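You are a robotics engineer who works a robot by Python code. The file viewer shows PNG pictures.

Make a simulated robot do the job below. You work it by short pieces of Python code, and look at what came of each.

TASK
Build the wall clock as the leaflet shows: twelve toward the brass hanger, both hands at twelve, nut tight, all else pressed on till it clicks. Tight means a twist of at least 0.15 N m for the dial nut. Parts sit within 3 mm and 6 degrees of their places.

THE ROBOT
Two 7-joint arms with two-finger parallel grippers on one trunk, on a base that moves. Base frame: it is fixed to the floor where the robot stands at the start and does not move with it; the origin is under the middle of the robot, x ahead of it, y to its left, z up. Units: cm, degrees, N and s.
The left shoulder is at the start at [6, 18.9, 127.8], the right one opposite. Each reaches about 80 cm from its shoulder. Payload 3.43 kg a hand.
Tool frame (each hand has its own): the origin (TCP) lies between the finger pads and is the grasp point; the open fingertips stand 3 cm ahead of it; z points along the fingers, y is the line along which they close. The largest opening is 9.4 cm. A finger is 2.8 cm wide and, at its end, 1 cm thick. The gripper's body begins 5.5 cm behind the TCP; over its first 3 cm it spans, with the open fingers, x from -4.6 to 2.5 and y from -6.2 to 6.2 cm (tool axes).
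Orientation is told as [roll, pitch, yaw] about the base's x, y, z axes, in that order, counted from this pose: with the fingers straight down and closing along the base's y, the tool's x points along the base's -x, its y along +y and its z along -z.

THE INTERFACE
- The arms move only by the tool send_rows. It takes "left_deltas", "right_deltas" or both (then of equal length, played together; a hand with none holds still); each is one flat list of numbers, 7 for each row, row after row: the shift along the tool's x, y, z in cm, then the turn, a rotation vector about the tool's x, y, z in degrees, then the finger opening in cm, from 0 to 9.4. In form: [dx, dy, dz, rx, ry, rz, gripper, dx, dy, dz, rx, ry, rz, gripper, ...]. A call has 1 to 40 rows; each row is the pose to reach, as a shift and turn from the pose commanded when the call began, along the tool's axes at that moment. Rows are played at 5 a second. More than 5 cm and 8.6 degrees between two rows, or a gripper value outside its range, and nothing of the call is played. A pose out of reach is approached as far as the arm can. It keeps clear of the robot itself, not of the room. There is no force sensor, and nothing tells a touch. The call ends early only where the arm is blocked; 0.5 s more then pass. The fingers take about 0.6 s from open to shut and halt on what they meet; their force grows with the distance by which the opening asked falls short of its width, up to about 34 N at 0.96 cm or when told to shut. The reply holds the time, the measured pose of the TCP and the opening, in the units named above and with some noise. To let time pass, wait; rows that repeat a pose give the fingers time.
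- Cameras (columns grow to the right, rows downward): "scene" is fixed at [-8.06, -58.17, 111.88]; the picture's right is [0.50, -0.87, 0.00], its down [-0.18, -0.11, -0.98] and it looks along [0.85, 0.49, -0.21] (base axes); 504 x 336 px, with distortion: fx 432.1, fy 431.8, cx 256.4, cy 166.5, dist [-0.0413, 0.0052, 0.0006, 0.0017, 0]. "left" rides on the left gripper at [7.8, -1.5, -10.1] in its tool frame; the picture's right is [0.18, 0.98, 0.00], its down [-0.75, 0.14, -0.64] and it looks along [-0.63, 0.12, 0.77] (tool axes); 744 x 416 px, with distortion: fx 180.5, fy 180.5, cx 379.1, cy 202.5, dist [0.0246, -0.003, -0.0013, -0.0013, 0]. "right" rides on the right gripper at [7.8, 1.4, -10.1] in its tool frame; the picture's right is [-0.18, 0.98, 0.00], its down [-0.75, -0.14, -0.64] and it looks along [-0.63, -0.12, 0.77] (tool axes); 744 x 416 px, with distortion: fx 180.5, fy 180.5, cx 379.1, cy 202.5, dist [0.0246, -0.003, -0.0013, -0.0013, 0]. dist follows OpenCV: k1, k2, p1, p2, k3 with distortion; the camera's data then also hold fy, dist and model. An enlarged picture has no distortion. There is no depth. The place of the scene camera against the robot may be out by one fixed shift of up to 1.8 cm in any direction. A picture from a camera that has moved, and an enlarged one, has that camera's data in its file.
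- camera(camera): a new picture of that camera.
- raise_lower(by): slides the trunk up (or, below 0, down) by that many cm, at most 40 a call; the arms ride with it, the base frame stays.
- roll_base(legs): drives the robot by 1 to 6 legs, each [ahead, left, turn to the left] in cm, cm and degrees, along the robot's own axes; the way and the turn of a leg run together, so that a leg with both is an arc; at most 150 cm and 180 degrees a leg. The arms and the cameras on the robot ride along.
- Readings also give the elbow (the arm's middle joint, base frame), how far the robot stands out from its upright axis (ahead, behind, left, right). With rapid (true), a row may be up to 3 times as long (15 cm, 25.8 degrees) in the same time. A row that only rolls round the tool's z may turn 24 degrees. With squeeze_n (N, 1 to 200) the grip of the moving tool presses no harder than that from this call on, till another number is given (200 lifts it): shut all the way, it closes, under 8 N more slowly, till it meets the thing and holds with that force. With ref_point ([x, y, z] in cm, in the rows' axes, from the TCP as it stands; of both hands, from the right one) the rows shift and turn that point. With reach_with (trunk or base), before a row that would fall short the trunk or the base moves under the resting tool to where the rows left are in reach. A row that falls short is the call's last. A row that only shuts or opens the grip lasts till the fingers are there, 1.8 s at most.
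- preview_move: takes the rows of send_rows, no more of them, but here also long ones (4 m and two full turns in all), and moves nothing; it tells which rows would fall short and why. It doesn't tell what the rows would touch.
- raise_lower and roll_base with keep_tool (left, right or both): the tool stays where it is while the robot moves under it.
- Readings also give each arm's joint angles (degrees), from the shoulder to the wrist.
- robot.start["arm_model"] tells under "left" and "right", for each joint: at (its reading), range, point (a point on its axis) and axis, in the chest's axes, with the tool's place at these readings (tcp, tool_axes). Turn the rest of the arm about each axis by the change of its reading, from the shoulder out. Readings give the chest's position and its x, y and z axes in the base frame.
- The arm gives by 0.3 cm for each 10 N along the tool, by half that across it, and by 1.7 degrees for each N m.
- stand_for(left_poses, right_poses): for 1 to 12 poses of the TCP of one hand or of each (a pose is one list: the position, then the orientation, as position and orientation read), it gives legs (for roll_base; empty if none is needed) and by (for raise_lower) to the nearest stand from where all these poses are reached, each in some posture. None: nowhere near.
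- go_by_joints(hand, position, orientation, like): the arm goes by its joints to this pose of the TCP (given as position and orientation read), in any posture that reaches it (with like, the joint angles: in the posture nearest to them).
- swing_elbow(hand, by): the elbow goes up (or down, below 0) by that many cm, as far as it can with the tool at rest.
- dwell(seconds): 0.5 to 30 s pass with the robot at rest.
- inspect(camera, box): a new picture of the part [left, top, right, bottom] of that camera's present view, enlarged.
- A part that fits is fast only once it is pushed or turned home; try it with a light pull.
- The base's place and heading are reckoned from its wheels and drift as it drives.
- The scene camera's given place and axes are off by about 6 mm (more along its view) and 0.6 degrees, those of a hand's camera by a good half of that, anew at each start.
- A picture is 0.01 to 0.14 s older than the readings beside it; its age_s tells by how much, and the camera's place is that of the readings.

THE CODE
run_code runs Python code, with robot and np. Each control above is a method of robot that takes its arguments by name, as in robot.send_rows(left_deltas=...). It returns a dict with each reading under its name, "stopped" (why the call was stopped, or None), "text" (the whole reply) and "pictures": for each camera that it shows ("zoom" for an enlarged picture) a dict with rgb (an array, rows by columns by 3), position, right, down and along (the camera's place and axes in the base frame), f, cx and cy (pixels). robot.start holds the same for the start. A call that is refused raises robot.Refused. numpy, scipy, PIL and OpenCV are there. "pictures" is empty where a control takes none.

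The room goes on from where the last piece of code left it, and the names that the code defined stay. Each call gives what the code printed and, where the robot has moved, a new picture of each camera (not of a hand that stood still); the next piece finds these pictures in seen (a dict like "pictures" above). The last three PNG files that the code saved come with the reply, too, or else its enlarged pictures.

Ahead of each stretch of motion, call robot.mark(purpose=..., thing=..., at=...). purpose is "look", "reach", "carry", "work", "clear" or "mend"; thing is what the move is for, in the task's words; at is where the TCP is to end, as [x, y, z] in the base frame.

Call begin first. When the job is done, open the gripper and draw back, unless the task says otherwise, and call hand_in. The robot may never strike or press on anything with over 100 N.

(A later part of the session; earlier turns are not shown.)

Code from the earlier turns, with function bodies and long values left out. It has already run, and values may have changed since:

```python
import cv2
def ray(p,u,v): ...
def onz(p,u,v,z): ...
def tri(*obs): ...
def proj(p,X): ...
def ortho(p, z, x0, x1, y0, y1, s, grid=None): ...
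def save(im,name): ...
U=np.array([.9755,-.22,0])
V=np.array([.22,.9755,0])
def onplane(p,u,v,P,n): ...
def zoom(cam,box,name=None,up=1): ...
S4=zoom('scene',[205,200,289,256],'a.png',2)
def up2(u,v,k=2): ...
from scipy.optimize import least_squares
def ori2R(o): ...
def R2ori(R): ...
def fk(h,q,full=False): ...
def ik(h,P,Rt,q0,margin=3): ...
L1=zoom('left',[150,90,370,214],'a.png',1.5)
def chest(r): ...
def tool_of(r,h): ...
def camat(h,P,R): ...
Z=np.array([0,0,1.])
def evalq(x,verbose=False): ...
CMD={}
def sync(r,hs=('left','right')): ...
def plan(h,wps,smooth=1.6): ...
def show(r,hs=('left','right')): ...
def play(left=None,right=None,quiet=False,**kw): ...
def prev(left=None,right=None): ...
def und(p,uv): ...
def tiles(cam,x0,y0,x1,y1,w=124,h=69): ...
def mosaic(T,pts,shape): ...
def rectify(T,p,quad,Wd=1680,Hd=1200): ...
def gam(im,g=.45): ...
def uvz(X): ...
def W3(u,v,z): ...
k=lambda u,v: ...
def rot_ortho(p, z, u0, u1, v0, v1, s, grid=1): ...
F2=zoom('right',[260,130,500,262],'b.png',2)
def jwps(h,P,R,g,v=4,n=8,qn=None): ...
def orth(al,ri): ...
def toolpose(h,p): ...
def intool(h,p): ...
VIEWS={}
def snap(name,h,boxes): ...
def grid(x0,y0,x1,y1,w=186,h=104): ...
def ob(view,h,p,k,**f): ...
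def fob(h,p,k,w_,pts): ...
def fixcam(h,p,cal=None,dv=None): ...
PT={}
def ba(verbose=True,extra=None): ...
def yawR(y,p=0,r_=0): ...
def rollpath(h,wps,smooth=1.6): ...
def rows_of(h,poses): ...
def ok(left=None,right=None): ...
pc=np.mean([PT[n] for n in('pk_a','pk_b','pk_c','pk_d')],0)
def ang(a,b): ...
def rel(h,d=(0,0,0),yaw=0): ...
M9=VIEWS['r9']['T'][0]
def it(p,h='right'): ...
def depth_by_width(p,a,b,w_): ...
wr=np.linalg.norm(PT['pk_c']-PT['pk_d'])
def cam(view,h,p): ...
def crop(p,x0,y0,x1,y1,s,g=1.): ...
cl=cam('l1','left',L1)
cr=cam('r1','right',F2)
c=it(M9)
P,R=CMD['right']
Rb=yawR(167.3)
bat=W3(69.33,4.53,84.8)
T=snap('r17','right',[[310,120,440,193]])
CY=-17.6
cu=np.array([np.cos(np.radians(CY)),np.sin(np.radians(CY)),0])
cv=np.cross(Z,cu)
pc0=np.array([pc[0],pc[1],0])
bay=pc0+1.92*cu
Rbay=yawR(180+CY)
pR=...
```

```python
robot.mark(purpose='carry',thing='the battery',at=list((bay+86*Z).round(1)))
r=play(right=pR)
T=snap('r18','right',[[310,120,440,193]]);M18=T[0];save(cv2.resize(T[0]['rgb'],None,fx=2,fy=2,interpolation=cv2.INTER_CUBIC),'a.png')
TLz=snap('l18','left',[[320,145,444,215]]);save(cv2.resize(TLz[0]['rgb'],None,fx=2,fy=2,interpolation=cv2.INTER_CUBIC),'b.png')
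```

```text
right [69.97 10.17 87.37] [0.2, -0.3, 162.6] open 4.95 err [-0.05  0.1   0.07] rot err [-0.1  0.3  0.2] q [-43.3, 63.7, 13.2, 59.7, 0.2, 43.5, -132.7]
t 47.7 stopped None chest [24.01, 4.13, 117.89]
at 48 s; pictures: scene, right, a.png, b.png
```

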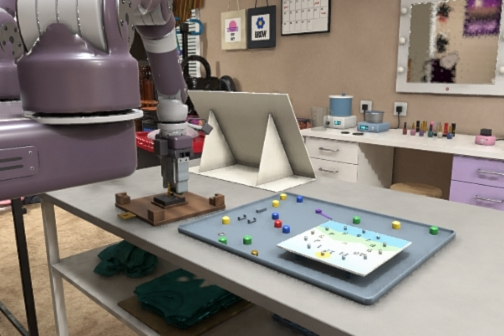

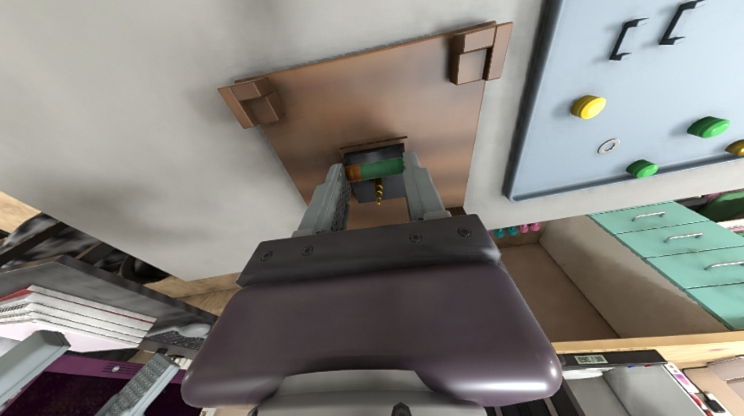

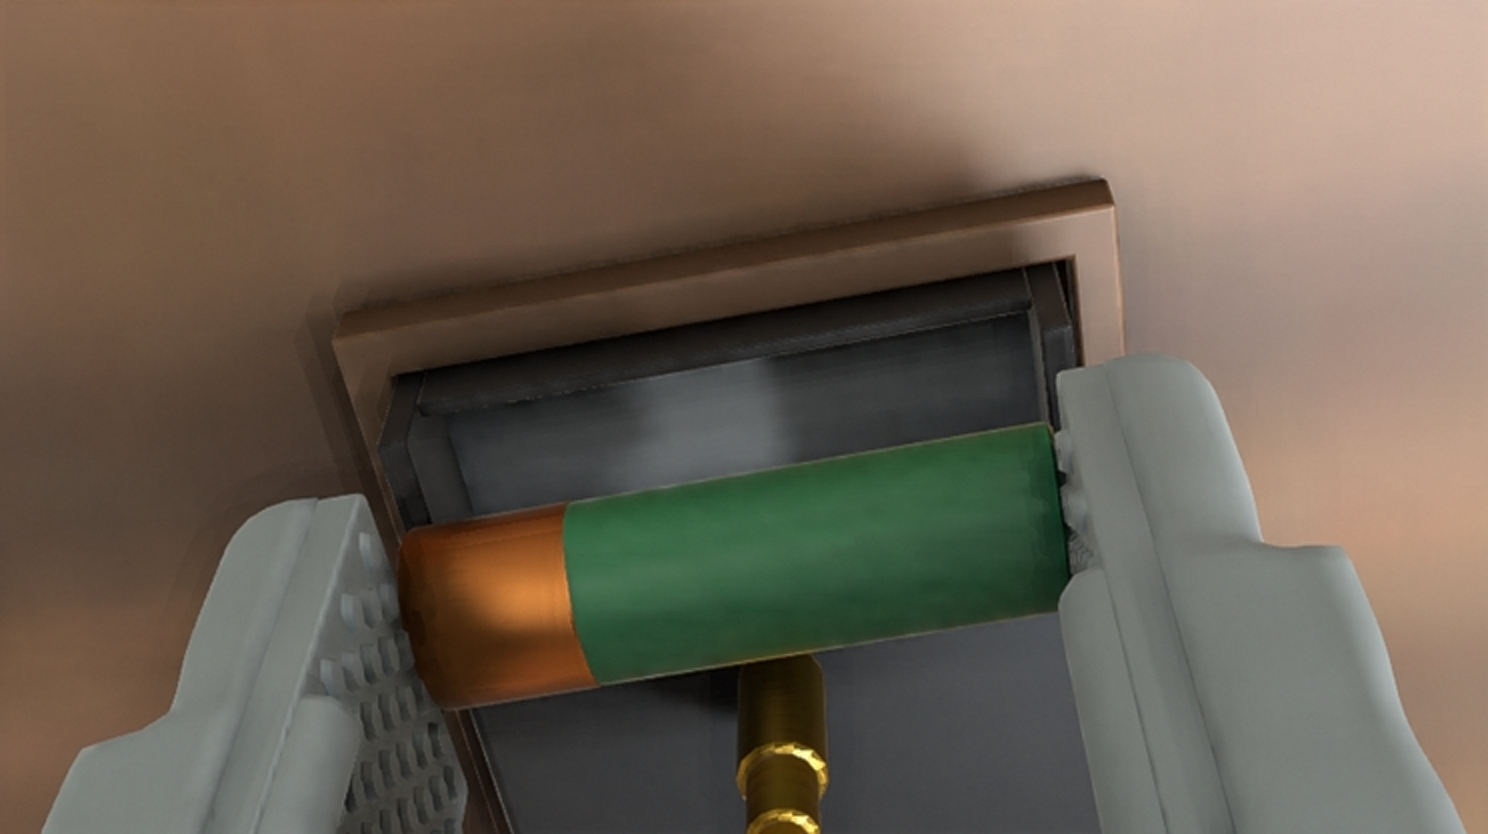

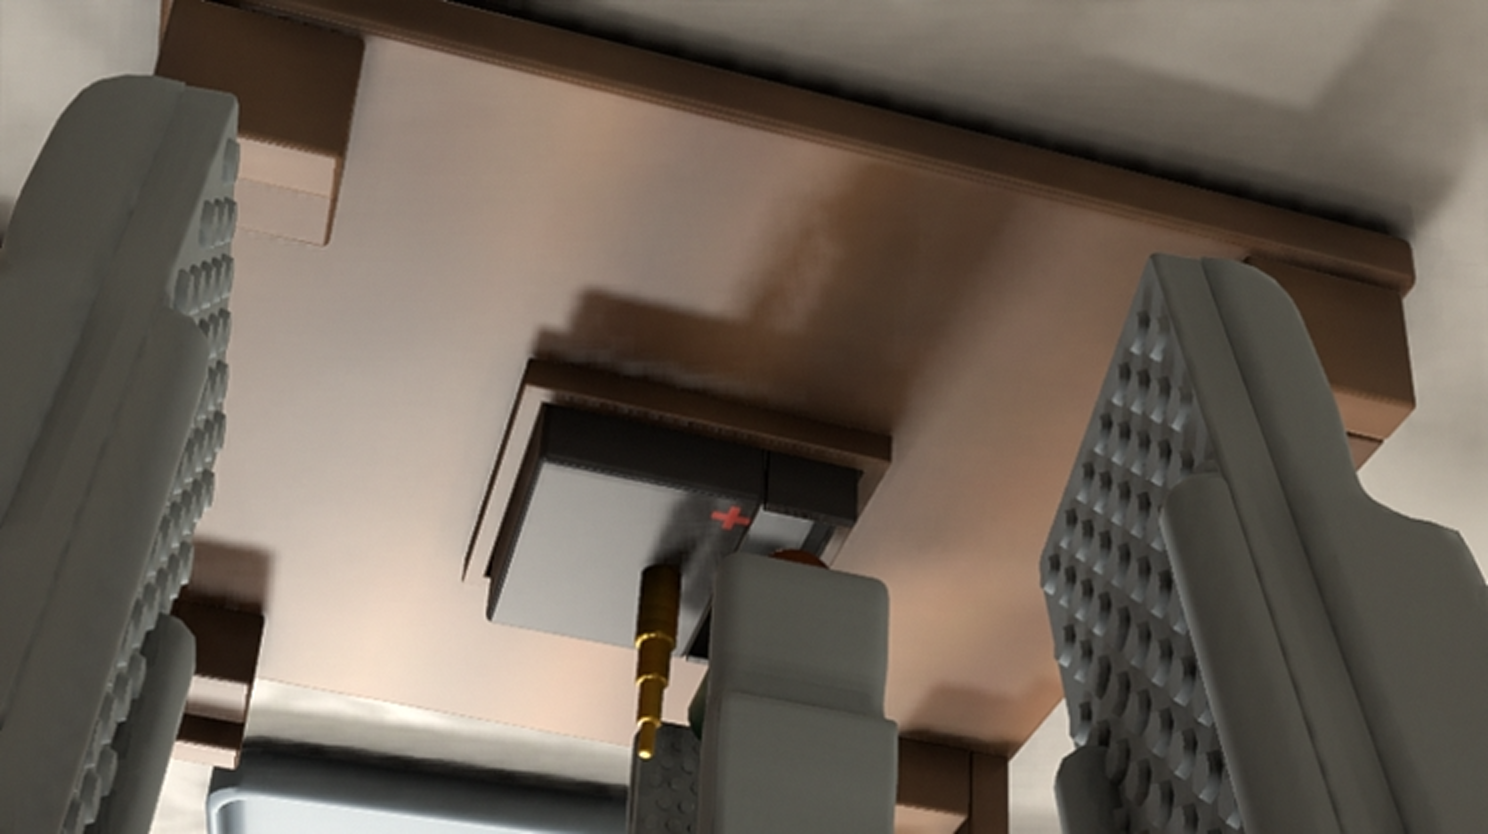

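```python
c=it(M18)
print('rim',depth_by_width(M18,(333,338),(1114,205),wr))
for uv in[(379,447),(405,443),(1044,331),(1069,327)]: print(onz(c,*up2(*uv),4.55).round(2),end=' ')
print()
for zz in(3.1,3.2,3.3):
    print(zz,[onz(c,*up2(*uv),zz).round(2) for uv in[(570,502),(598,685),(1000,428),(1000,620)]])
```

```text
rim (array([ 1.49, -3.17,  5.66]), array([1.42, 3.29, 5.66]))
[ 0.98 -2.77  4.55] [ 0.98 -2.55  4.55] [0.98 2.58 4.55] [0.97 2.77 4.55] 
3.1 [array([ 0.96, -1.09,  3.1 ]), array([-0.64, -1.27,  3.1 ]), array([0.97, 2.11, 3.1 ]), array([-0.63,  1.92,  3.1 ])]
3.2 [array([ 0.91, -1.11,  3.2 ]), array([-0.7 , -1.29,  3.2 ]), array([0.92, 2.11, 3.2 ]), array([-0.69,  1.92,  3.2 ])]
3.3 [array([ 0.86, -1.13,  3.3 ]), array([-0.76, -1.31,  3.3 ]), array([0.87, 2.11, 3.3 ]), array([-0.76,  1.93,  3.3 ])]
at 48 s; pictures: none, as the robot has not moved
```

```python
P,R=CMD['right'];Pb=np.array([P[0],P[1],0])
r=play(right=[(Pb+86.8*Z,R,0),(Pb+86.3*Z,R,0),(Pb+86.0*Z,R,0),(Pb+85.87*Z,R,0)])
T=snap('r19','right',[[310,120,440,193]]);a0=T[0]['rgb']
r=play(right=[(Pb+85.87*Z,R,5.5)],quiet=True)
robot.mark(purpose='work',thing='press the battery home',at=list((Pb+.8*cu+85.7*Z).round(1)))
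r=play(right=[(Pb+86.5*Z+.3*cu,R,5.5),(Pb+87.0*Z+.8*cu,R,4.5),(Pb+87.0*Z+.8*cu,R,2.8),(Pb+86.9*Z+.8*cu,R,2.)])
T=snap('r20','right',[[310,120,440,193]]);save(np.vstack([a0,T[0]['rgb']]),'a.png')
TLz=snap('l20','left',[[320,145,444,215]]);save(cv2.resize(TLz[0]['rgb'],None,fx=2,fy=2,interpolation=cv2.INTER_CUBIC),'b.png')
SC20=zoom('scene',[125,170,209,226],'c.png',2)
```

```text
right [70.09 10.17 86.19] [0.3, -0.1, 162.6] open 4.97 err [0.07 0.1  0.32] rot err [-0.3  0.2  0.2] q [-43.3, 65.7, 13.1, 58.3, -0.1, 43.0, -132.6]
t 48.8 stopped None chest [23.89, 4.16, 118.06]
right [70.73  9.89 86.78] [0.3, -0.3, 162.6] open 2.2 err [-0.06  0.06 -0.12] rot err [-0.2  0.4  0.2] q [-42.6, 65.7, 12.4, 57.6, 0.0, 44.5, -133.3]
t 53.3 stopped None chest [24.06, 4.21, 117.98]
at 53 s; pictures: scene, right, a.png, b.png, c.png
```

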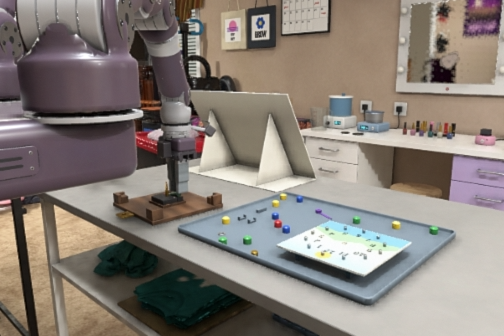

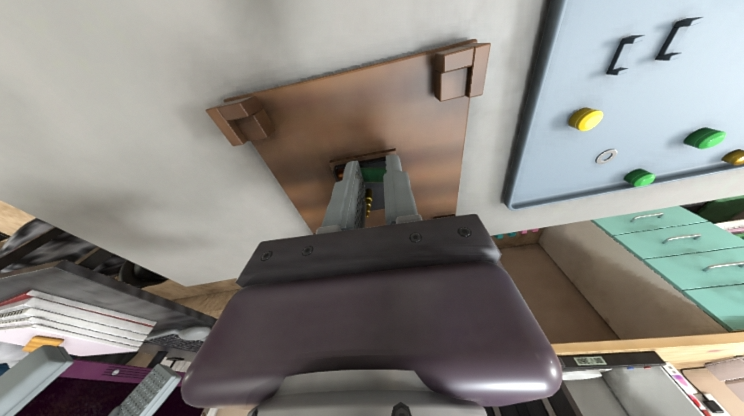

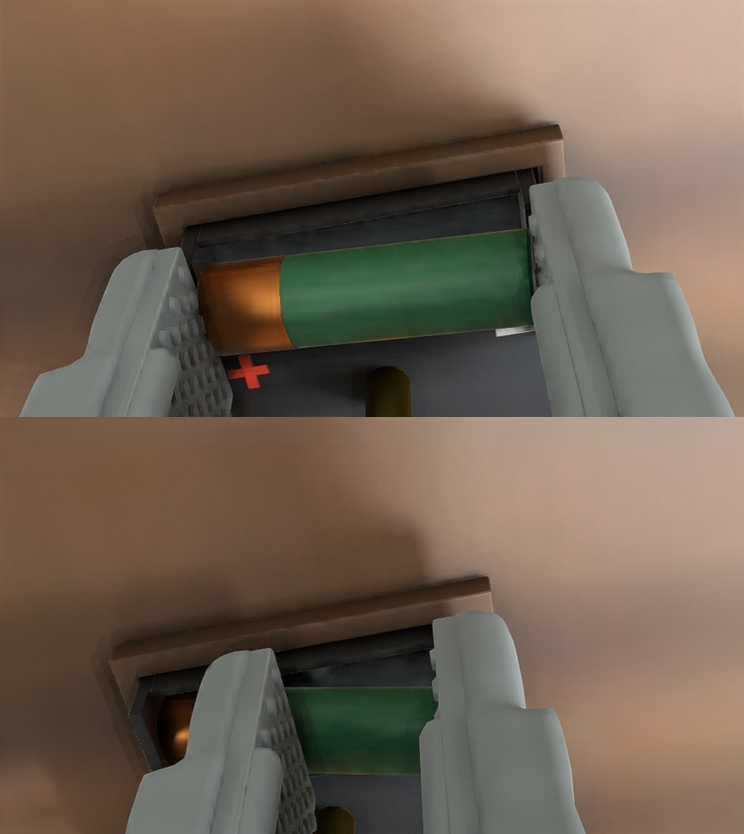

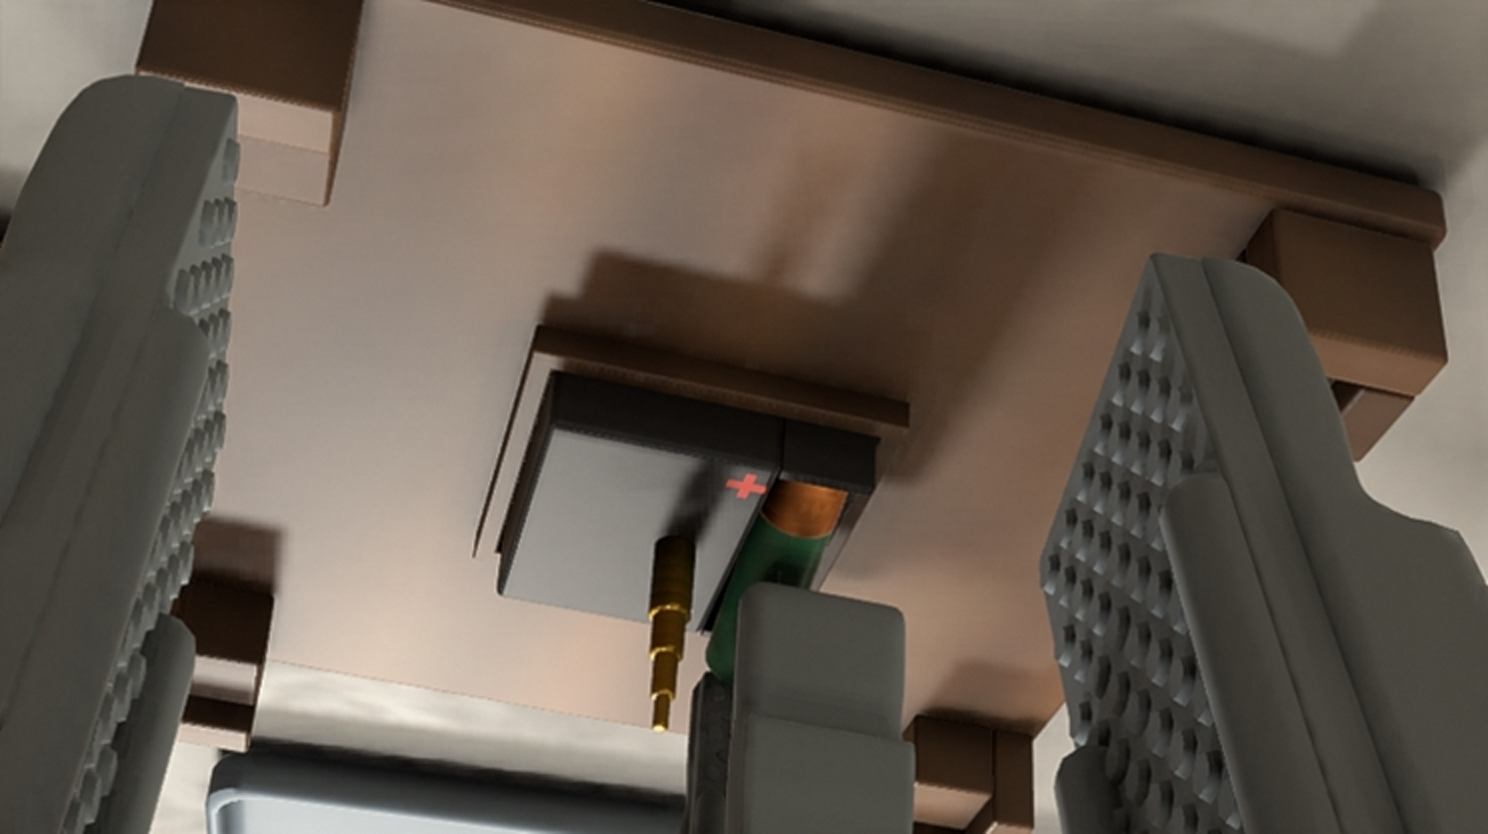

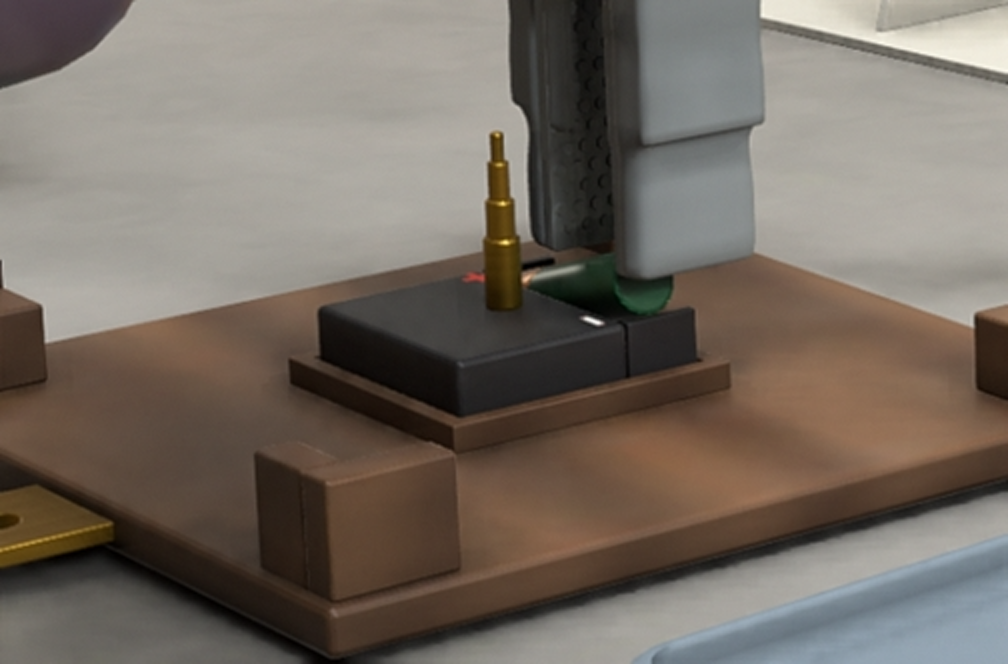

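```python
N20=VIEWS['l20']['T'][0];M20=VIEWS['r20']['T'][0]
def fitcase(obs,x0=None,z=None):
    # obs: (cam,u,v,(a,b,z)) local case coordinates a along 6 o'clock, b along 3 o'clock, absolute z
    def W_(x,l):
        c_,s_=np.cos(np.radians(x[2])),np.sin(np.radians(x[2]));return np.array([x[0]+c_*l[0]-s_*l[1],x[1]+s_*l[0]+c_*l[1],l[2]+x[3]])
    def f(x): return np.r_[np.concatenate([proj(c_,W_(x,l))-[u,v] for c_,u,v,l in obs]),x[3]/.05]
    s=least_squares(f,[68.3,11,-17.6,0] if x0 is None else x0);print('case',s.x.round(2),'res',s.fun.round(1));return s.x
h_=3.23;zr=81.68
PK=dict(a=(-h_,-h_,zr),b=(-h_,h_,zr),c=(h_,h_,zr),d=(h_,-h_,zr))
cl=fixcam('left',N20);cs=fixcam('scene',SC20);cr=fixcam('right',M20)
x=fitcase([(cl,*up2(534,345),PK['b']),(cl,*up2(909,425),PK['c']),(cl,*up2(475,555),PK['a']),(cs,*up2(453,422),PK['a']),(cs,*up2(289,358),PK['b']),(cs,*up2(731,362),PK['d']),(cr,108,240,PK['c']),(cr,492,173,PK['d'])])
save(crop(SC20,250,115,370,195,11,.7),'a.png')
save(cv2.resize(gam(M20['rgb'],.7),None,fx=2,fy=2,interpolation=cv2.INTER_CUBIC),'b.png')
```

```text
case [ 6.857e+01  1.160e+01 -1.728e+01 -2.000e-02] res [ 3.5  0.6  2.3  0.5  1.6 -0.8  1.3  3.3  1.9  0.9  0.8  1.1 -0.1  3.4
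  0.4  1.7 -0.4]
at 53 s; pictures: a.png, b.png
```

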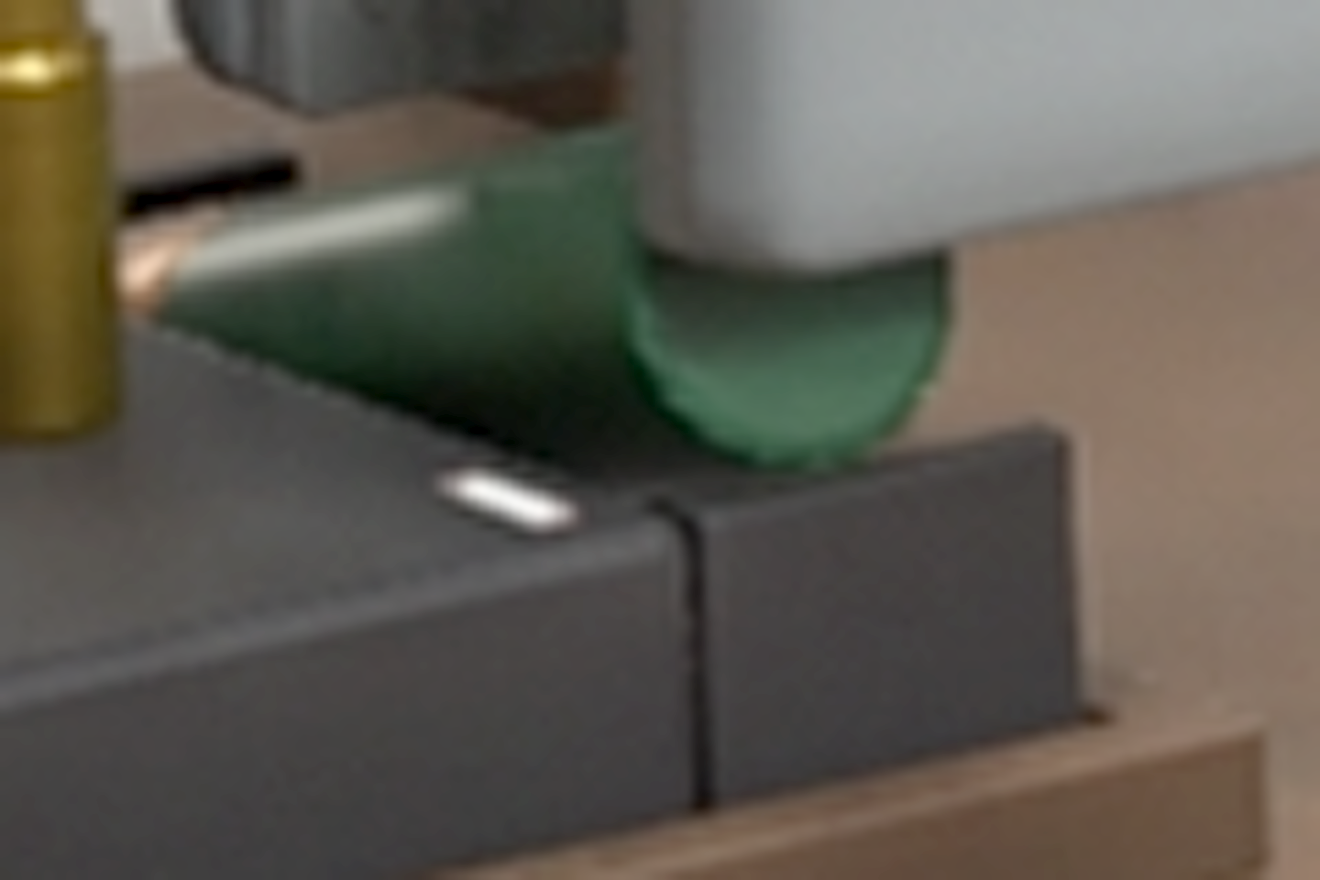

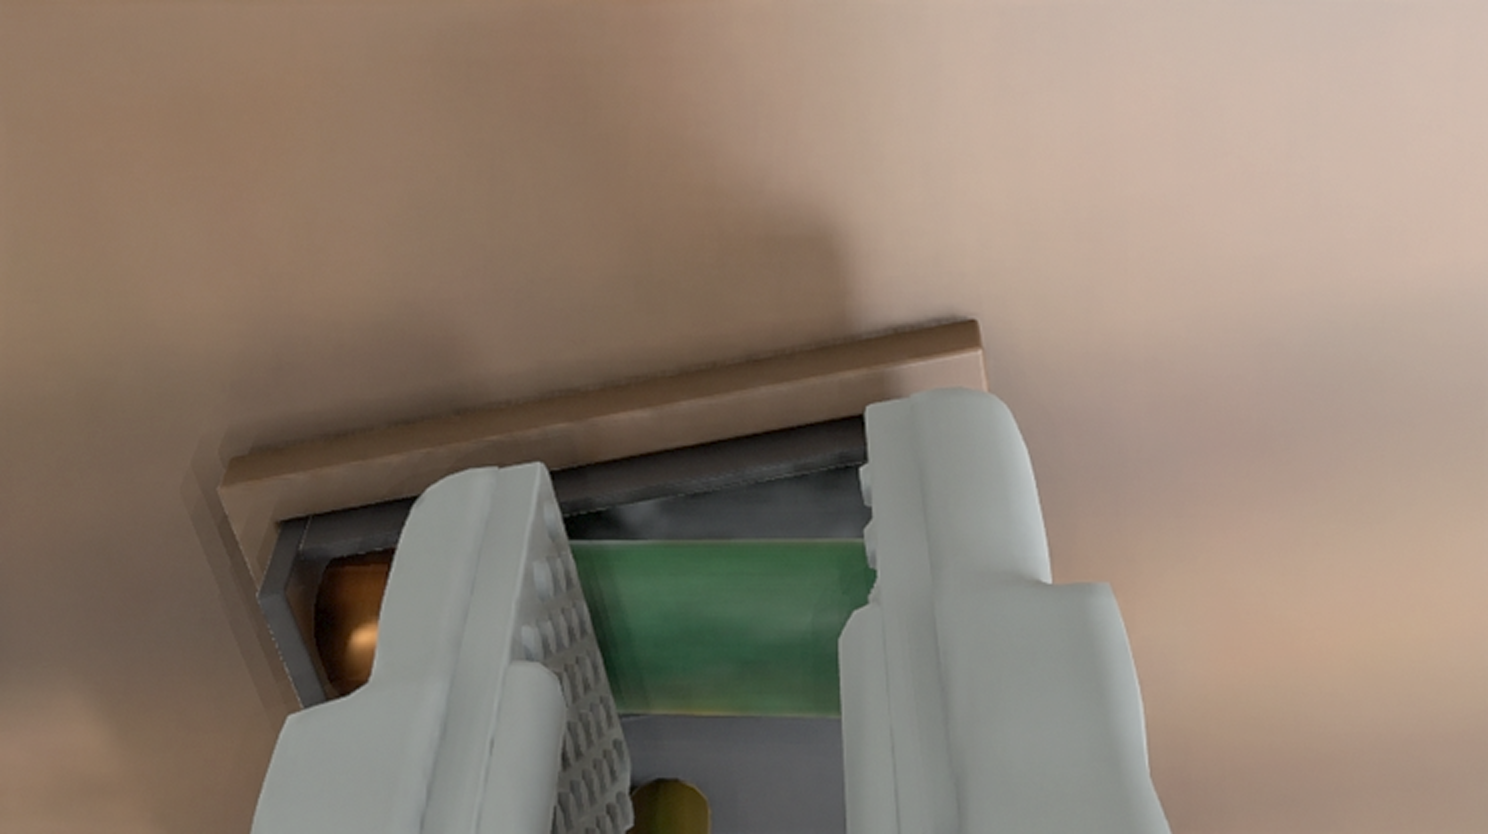

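```python
def setcase(x):
    global pc0,CY,cu,cv
    pc0=np.array([x[0],x[1],0]);CY=x[2];cu=np.array([np.cos(np.radians(CY)),np.sin(np.radians(CY)),0]);cv=np.cross(Z,cu)
setcase(x)
P,R=CMD['right']
print((P-pc0)@cu,(P-pc0)@cv)
Q=pc0+2.72*cu-.5*cv
robot.mark(purpose='mend',thing='press the raised end of the battery down',at=list((Q+85.7*Z).round(1)))
r=play(right=[(P-.15*cv+.3*Z,R,2.),(P-.1*cv+.8*Z,R,2.),(Q+87.7*Z,R,2.),(Q+87.3*Z,R,2.),(Q+87.0*Z,R,2.),(Q+86.75*Z+.05*cv,R,2.),(Q+86.55*Z+.1*cv,R,2.)])
SC21=zoom('scene',[125,170,209,226]);save(crop(SC21,220,100,400,220,7,.7),'a.png')
TLz=snap('l21','left',[[320,145,444,215]]);save(cv2.resize(TLz[0]['rgb'],None,fx=2,fy=2,interpolation=cv2.INTER_CUBIC),'b.png')
```

```text
2.6432053807793725 -1.0288725092794115
right [71.01 10.44 86.76] [0.4, 0.1, 162.6] open 2.04 err [-0.04  0.03  0.21] rot err [-0.4  0.   0.2] q [-43.2, 67.2, 11.6, 55.7, -0.5, 45.6, -132.3]
t 55.4 stopped None chest [23.81, 4.02, 117.94]
at 55 s; pictures: scene, right, a.png, b.png
```

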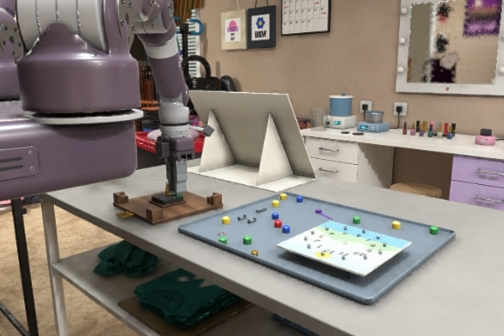

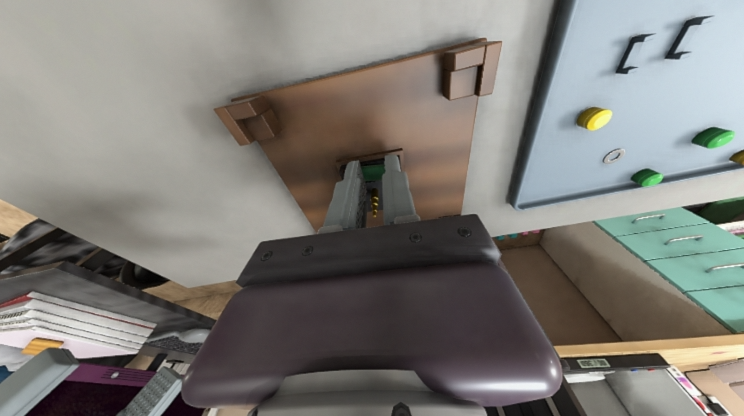

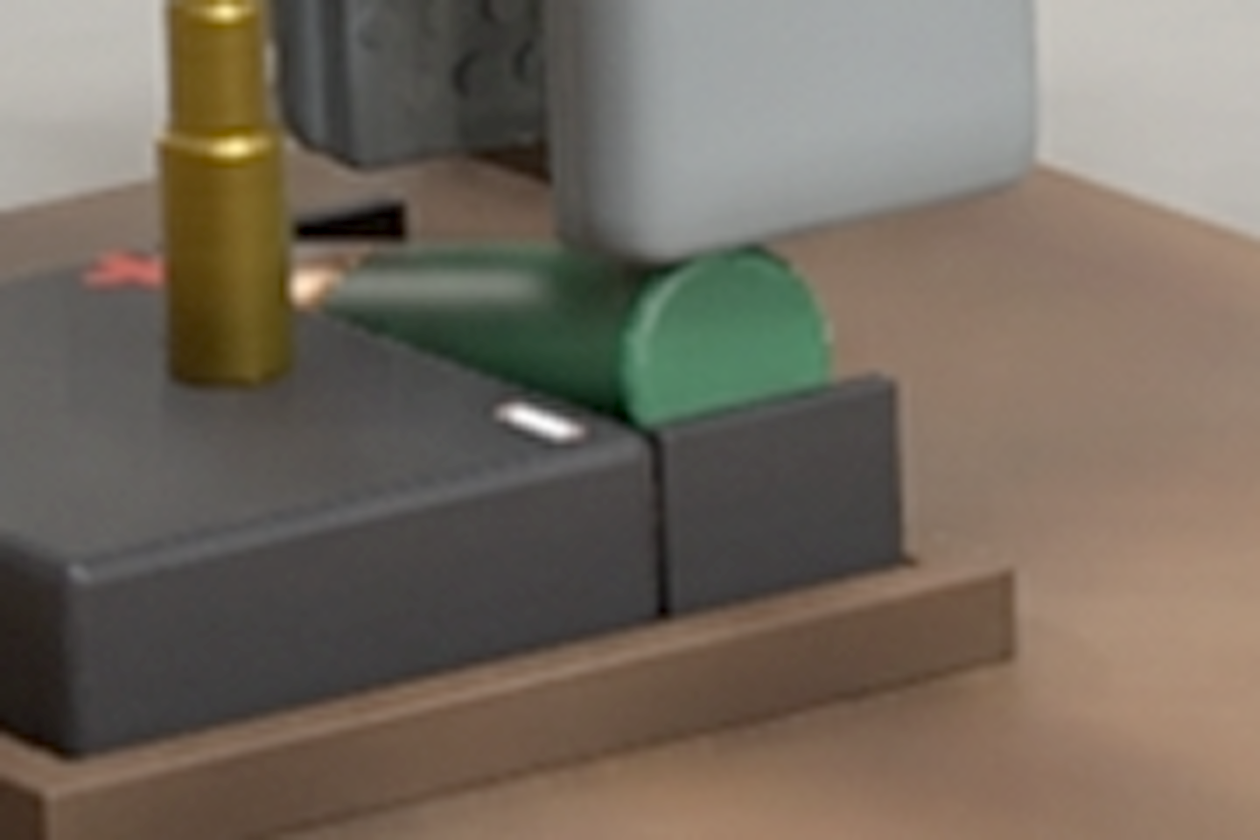

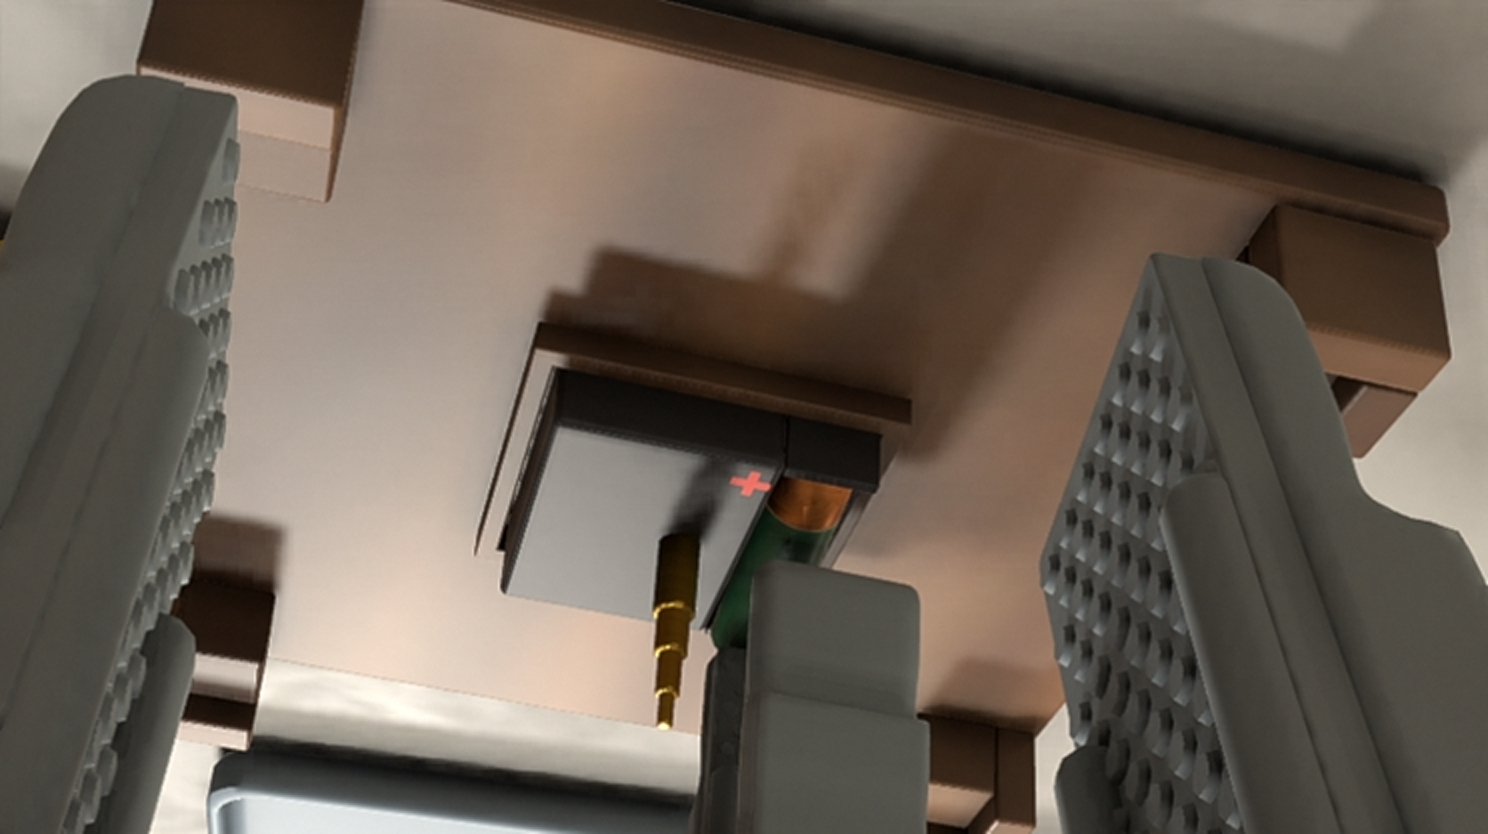

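```python
Q2=Q+.1*cv
r=play(right=[(Q2+z_*Z,R,2.) for z_ in(86.3,86.05,85.8,85.55,85.3,85.1)])
SC22=zoom('scene',[125,170,209,226]);save(crop(SC22,220,100,400,220,7,.7),'a.png')
T=snap('r22','right',[[310,120,440,193]]);save(cv2.resize(gam(T[0]['rgb'],.7),None,fx=2,fy=2,interpolation=cv2.INTER_CUBIC),'b.png')
```

```text
right [71.06 10.5  85.74] [0.0, -0.1, 162.7] open 1.95 err [0.01 0.09 0.64] rot err [0.  0.1 0.3] q [-43.0, 69.2, 11.4, 54.2, 0.1, 45.3, -133.0]
t 56.8 stopped None chest [23.73, 4.1, 118.13]
at 57 s; pictures: scene, right, a.png, b.png
```

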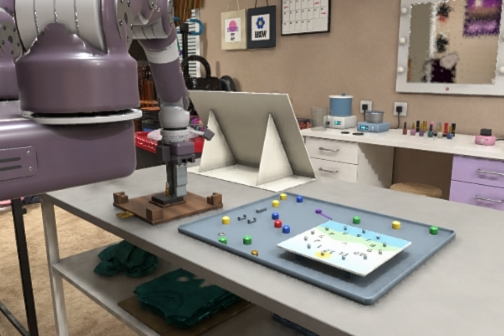

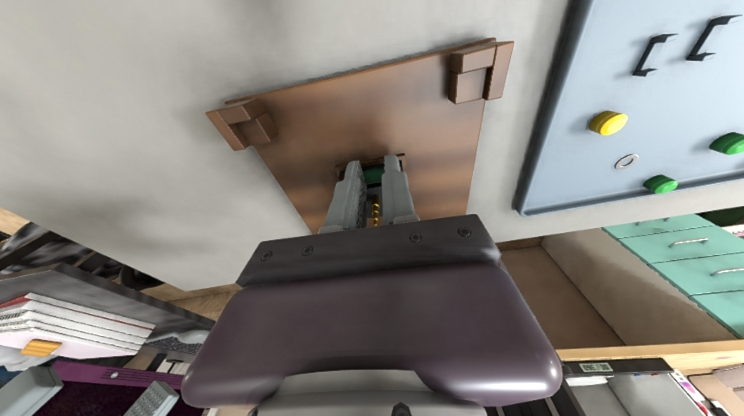

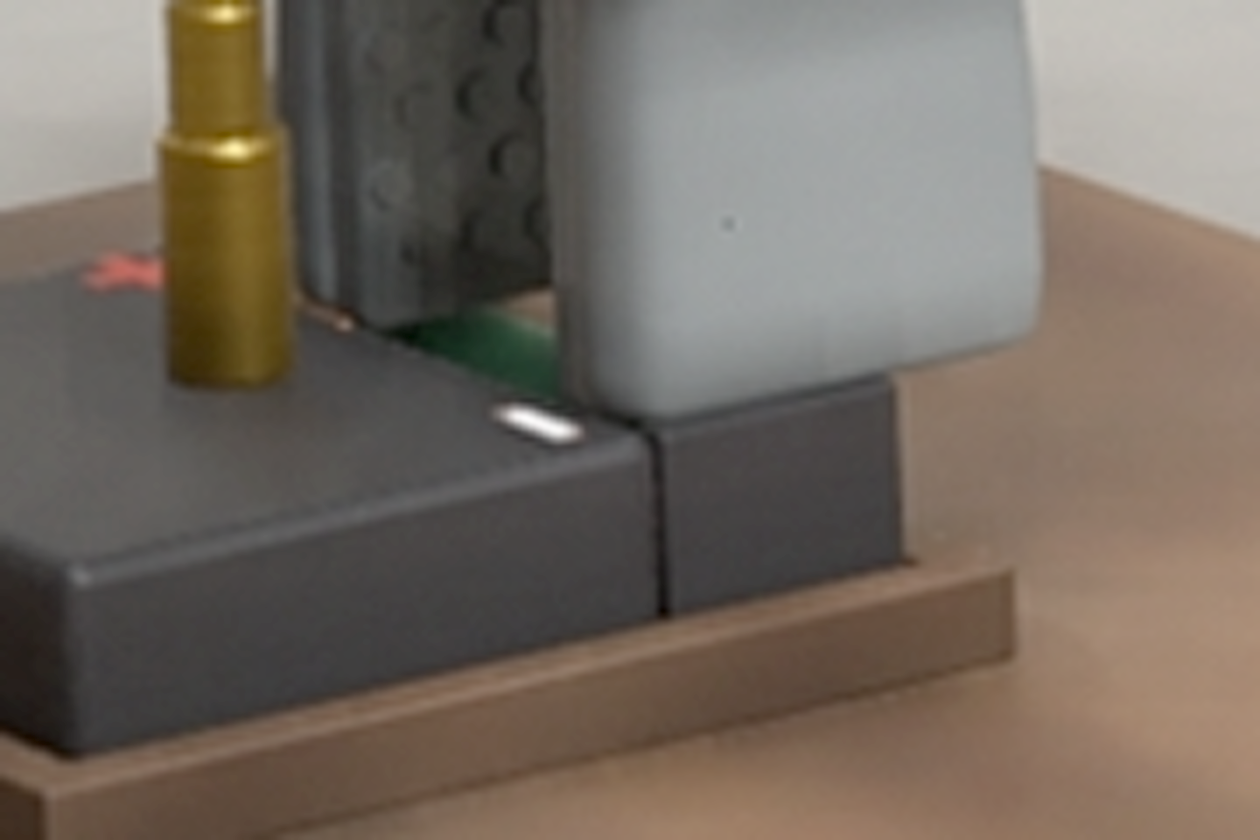

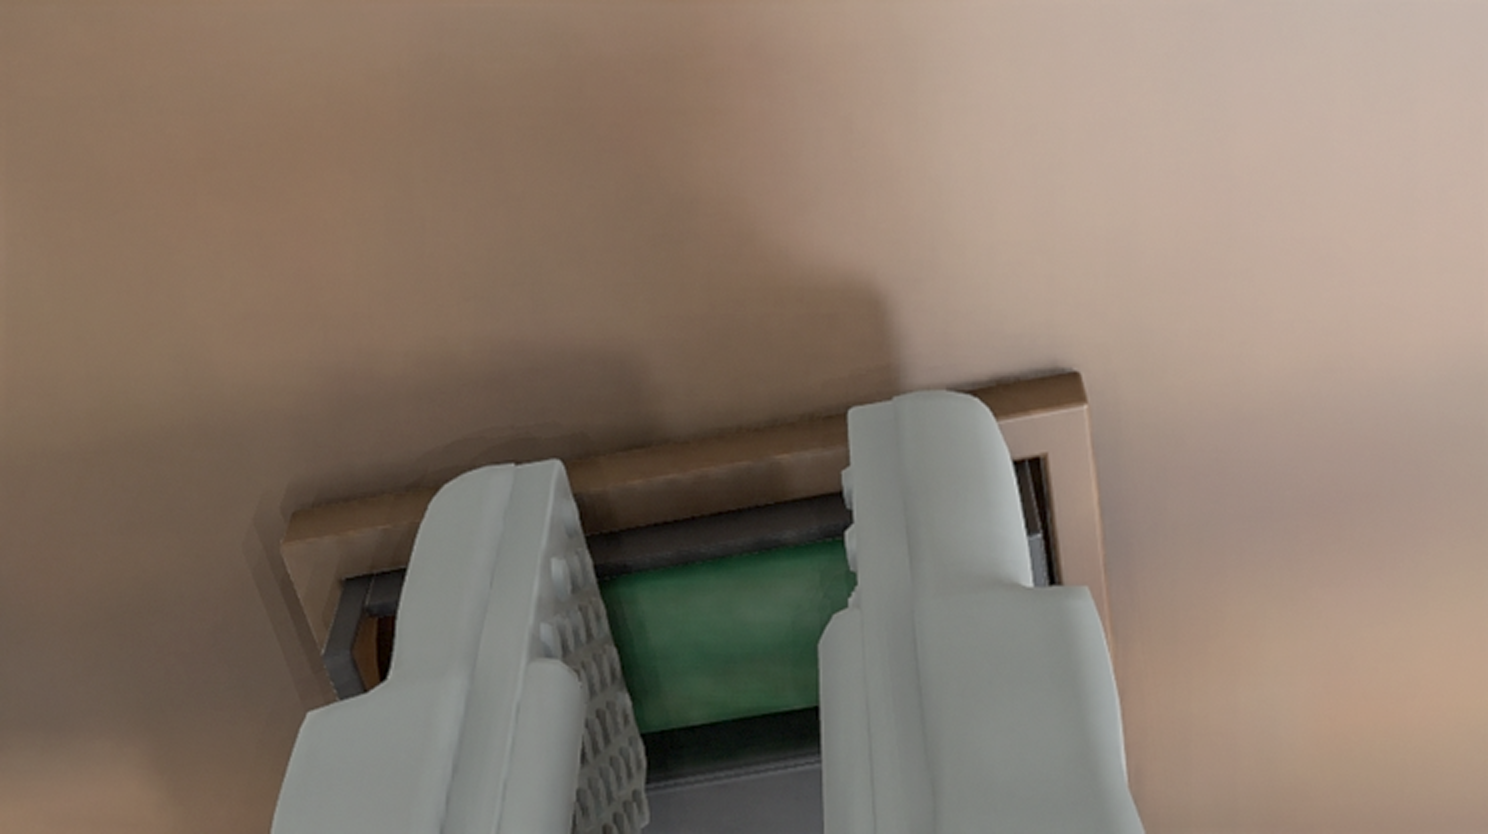

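```python
M22=T[0]
A,B=depth_by_width(M22,(279,541),(1088,404),wr);print(A,B)
c=it(M22);zt=A[2]-1.08
print('top of movement in tool z',zt,'body edge',onz(c,*up2(740,772),zt).round(2),'walls',onz(c,*up2(325,657),zt).round(2),onz(c,*up2(349,654),zt).round(2),onz(c,*up2(1043,535),zt).round(2))
print('battery far silhouette',[onz(c,*up2(730,720),zt+d).round(2) for d in(.7,.8,.9)])
```

```text
[ 0.59 -3.64  4.01] [0.58 2.82 4.01]
top of movement in tool z 2.9299999999999997 body edge [-1.55 -0.31  2.93] walls [ 0.11 -3.24  2.93] [ 0.1  -3.05  2.93] [0.14 2.32 2.93]
battery far silhouette [array([-1.51, -0.39,  3.63]), array([-1.57, -0.4 ,  3.73]), array([-1.64, -0.42,  3.83])]
at 57 s; pictures: none, as the robot has not moved
```

```python
dc=np.mean([PT[n] for n in('dial2','dial4','dial8','dial10')],0);print(uvz(dc),uvz(PT['hole']))
DY=np.mean([ang(PT['dial2'],PT['dial4']),ang(PT['dial10'],PT['dial8']),ang(PT['dial10'],PT['dial2'])-90,ang(PT['dial8'],PT['dial4'])-90]);print(DY)
def hourdir(hh,yaw):
    # unit vector from the centre to hour hh; 12 lies toward yaw+180
    a=np.radians(yaw+180-30*hh);return np.array([np.cos(a),np.sin(a),0])
print(uvz(hourdir(3,-12.7)),uvz(hourdir(2,-12.7)))
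RP=6.8
def grasp_pose(point,xdir,tilt,xoff=0,ztip=3.):
    # tool pose such that tool point (xoff,0,ztip) lies at point; camera side toward xdir; fingers lean away from the camera by tilt
    R=ori2R([0,-tilt,np.degrees(np.arctan2(-xdir[1],-xdir[0]))])
    return point-R@np.array([xoff,0,ztip]),R
d0=np.array([PT['hole'][0],PT['hole'][1],0]);ZD=82.62
def dialgrips(d0,yaw,z,tilt=7):
    return [grasp_pose(d0+RP*hourdir(hh,yaw)+z*Z,hourdir(hh,yaw),tilt,.5) for hh in(2,8)]
gl,gr=dialgrips(d0,DY,ZD+.2)
P,R=CMD['right']
pR=plan('right',[(P+2*Z,R,2.,1.5),(P+4.5*Z+1.5*cu-3*cv,yawR(158),2.2,3),(W3(70,0,91),yawR(135,-3),2.2,4),(gr[0]+4.5*Z+2*V,gr[1],2.2,4),(gr[0]+2.6*Z,gr[1],2.2,2)])
PL,RL=CMD['left']
pL=plan('left',[(W3(63,20,95.5),ori2R([0,-13,-88]),3.5,3.6),(gl[0]+5*Z+3*V,gl[1],2.2,3.6),(gl[0]+2.6*Z,gl[1],2.2,2)])
pL=[(PL,RL,6.)]*3+pL
n=max(len(pL),len(pR));print(len(pL),len(pR))
print([round(float(np.linalg.norm(pL[min(i,len(pL)-1)][0]-pR[min(i,len(pR)-1)][0])),1) for i in range(n)])
print(ok(left=pL,right=pR))
```

```text
[ 67.83 -20.85  82.61] [ 67.76 -20.92  82.74]
-12.735
[-0.  1.  0.] [-0.5   0.87  0.  ]
24 18
[24.6, 24.3, 25.2, 26.7, 27.3, 27.7, 28.1, 28.5, 28.9, 29.3, 29.8, 30.2, 30.6, 31.1, 31.5, 31.2, 29.5, 26.6, 23.3, 20.0, 17.0, 15.0, 13.8, 13.3]
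True
at 57 s; pictures: scene
```

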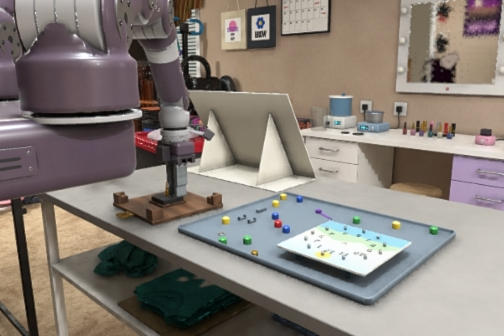

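```python
robot.mark(purpose='clear',thing='the battery',at=list((P+4.5*Z+1.0*cu).round(1)))
r=play(right=plan('right',[(P+2*Z,R,2.,1.5),(P+4.5*Z+1.0*cu-1*cv,yawR(160),3.5,3)]))
T=snap('r23','right',[[310,110,434,180]]);M23=T[0];save(cv2.resize(gam(T[0]['rgb'],.7),None,fx=2,fy=2,interpolation=cv2.INTER_CUBIC),'a.png')
TLz=snap('l23','left',[[320,145,444,215]]);N23=TLz[0];save(crop(N23,210,140,490,380,5,.7),'b.png')
```

```text
right [71.84  9.29 89.64] [-0.1, 0.0, 160.2] open 3.47 err [0.14 0.13 0.04] rot err [ 0.1 -0.   0.2] q [-41.5, 63.1, 11.6, 57.9, 0.1, 47.2, -132.1]
t 58.0 stopped None chest [23.97, 4.23, 118.04]
at 58 s; pictures: scene, right, a.png, b.png
```

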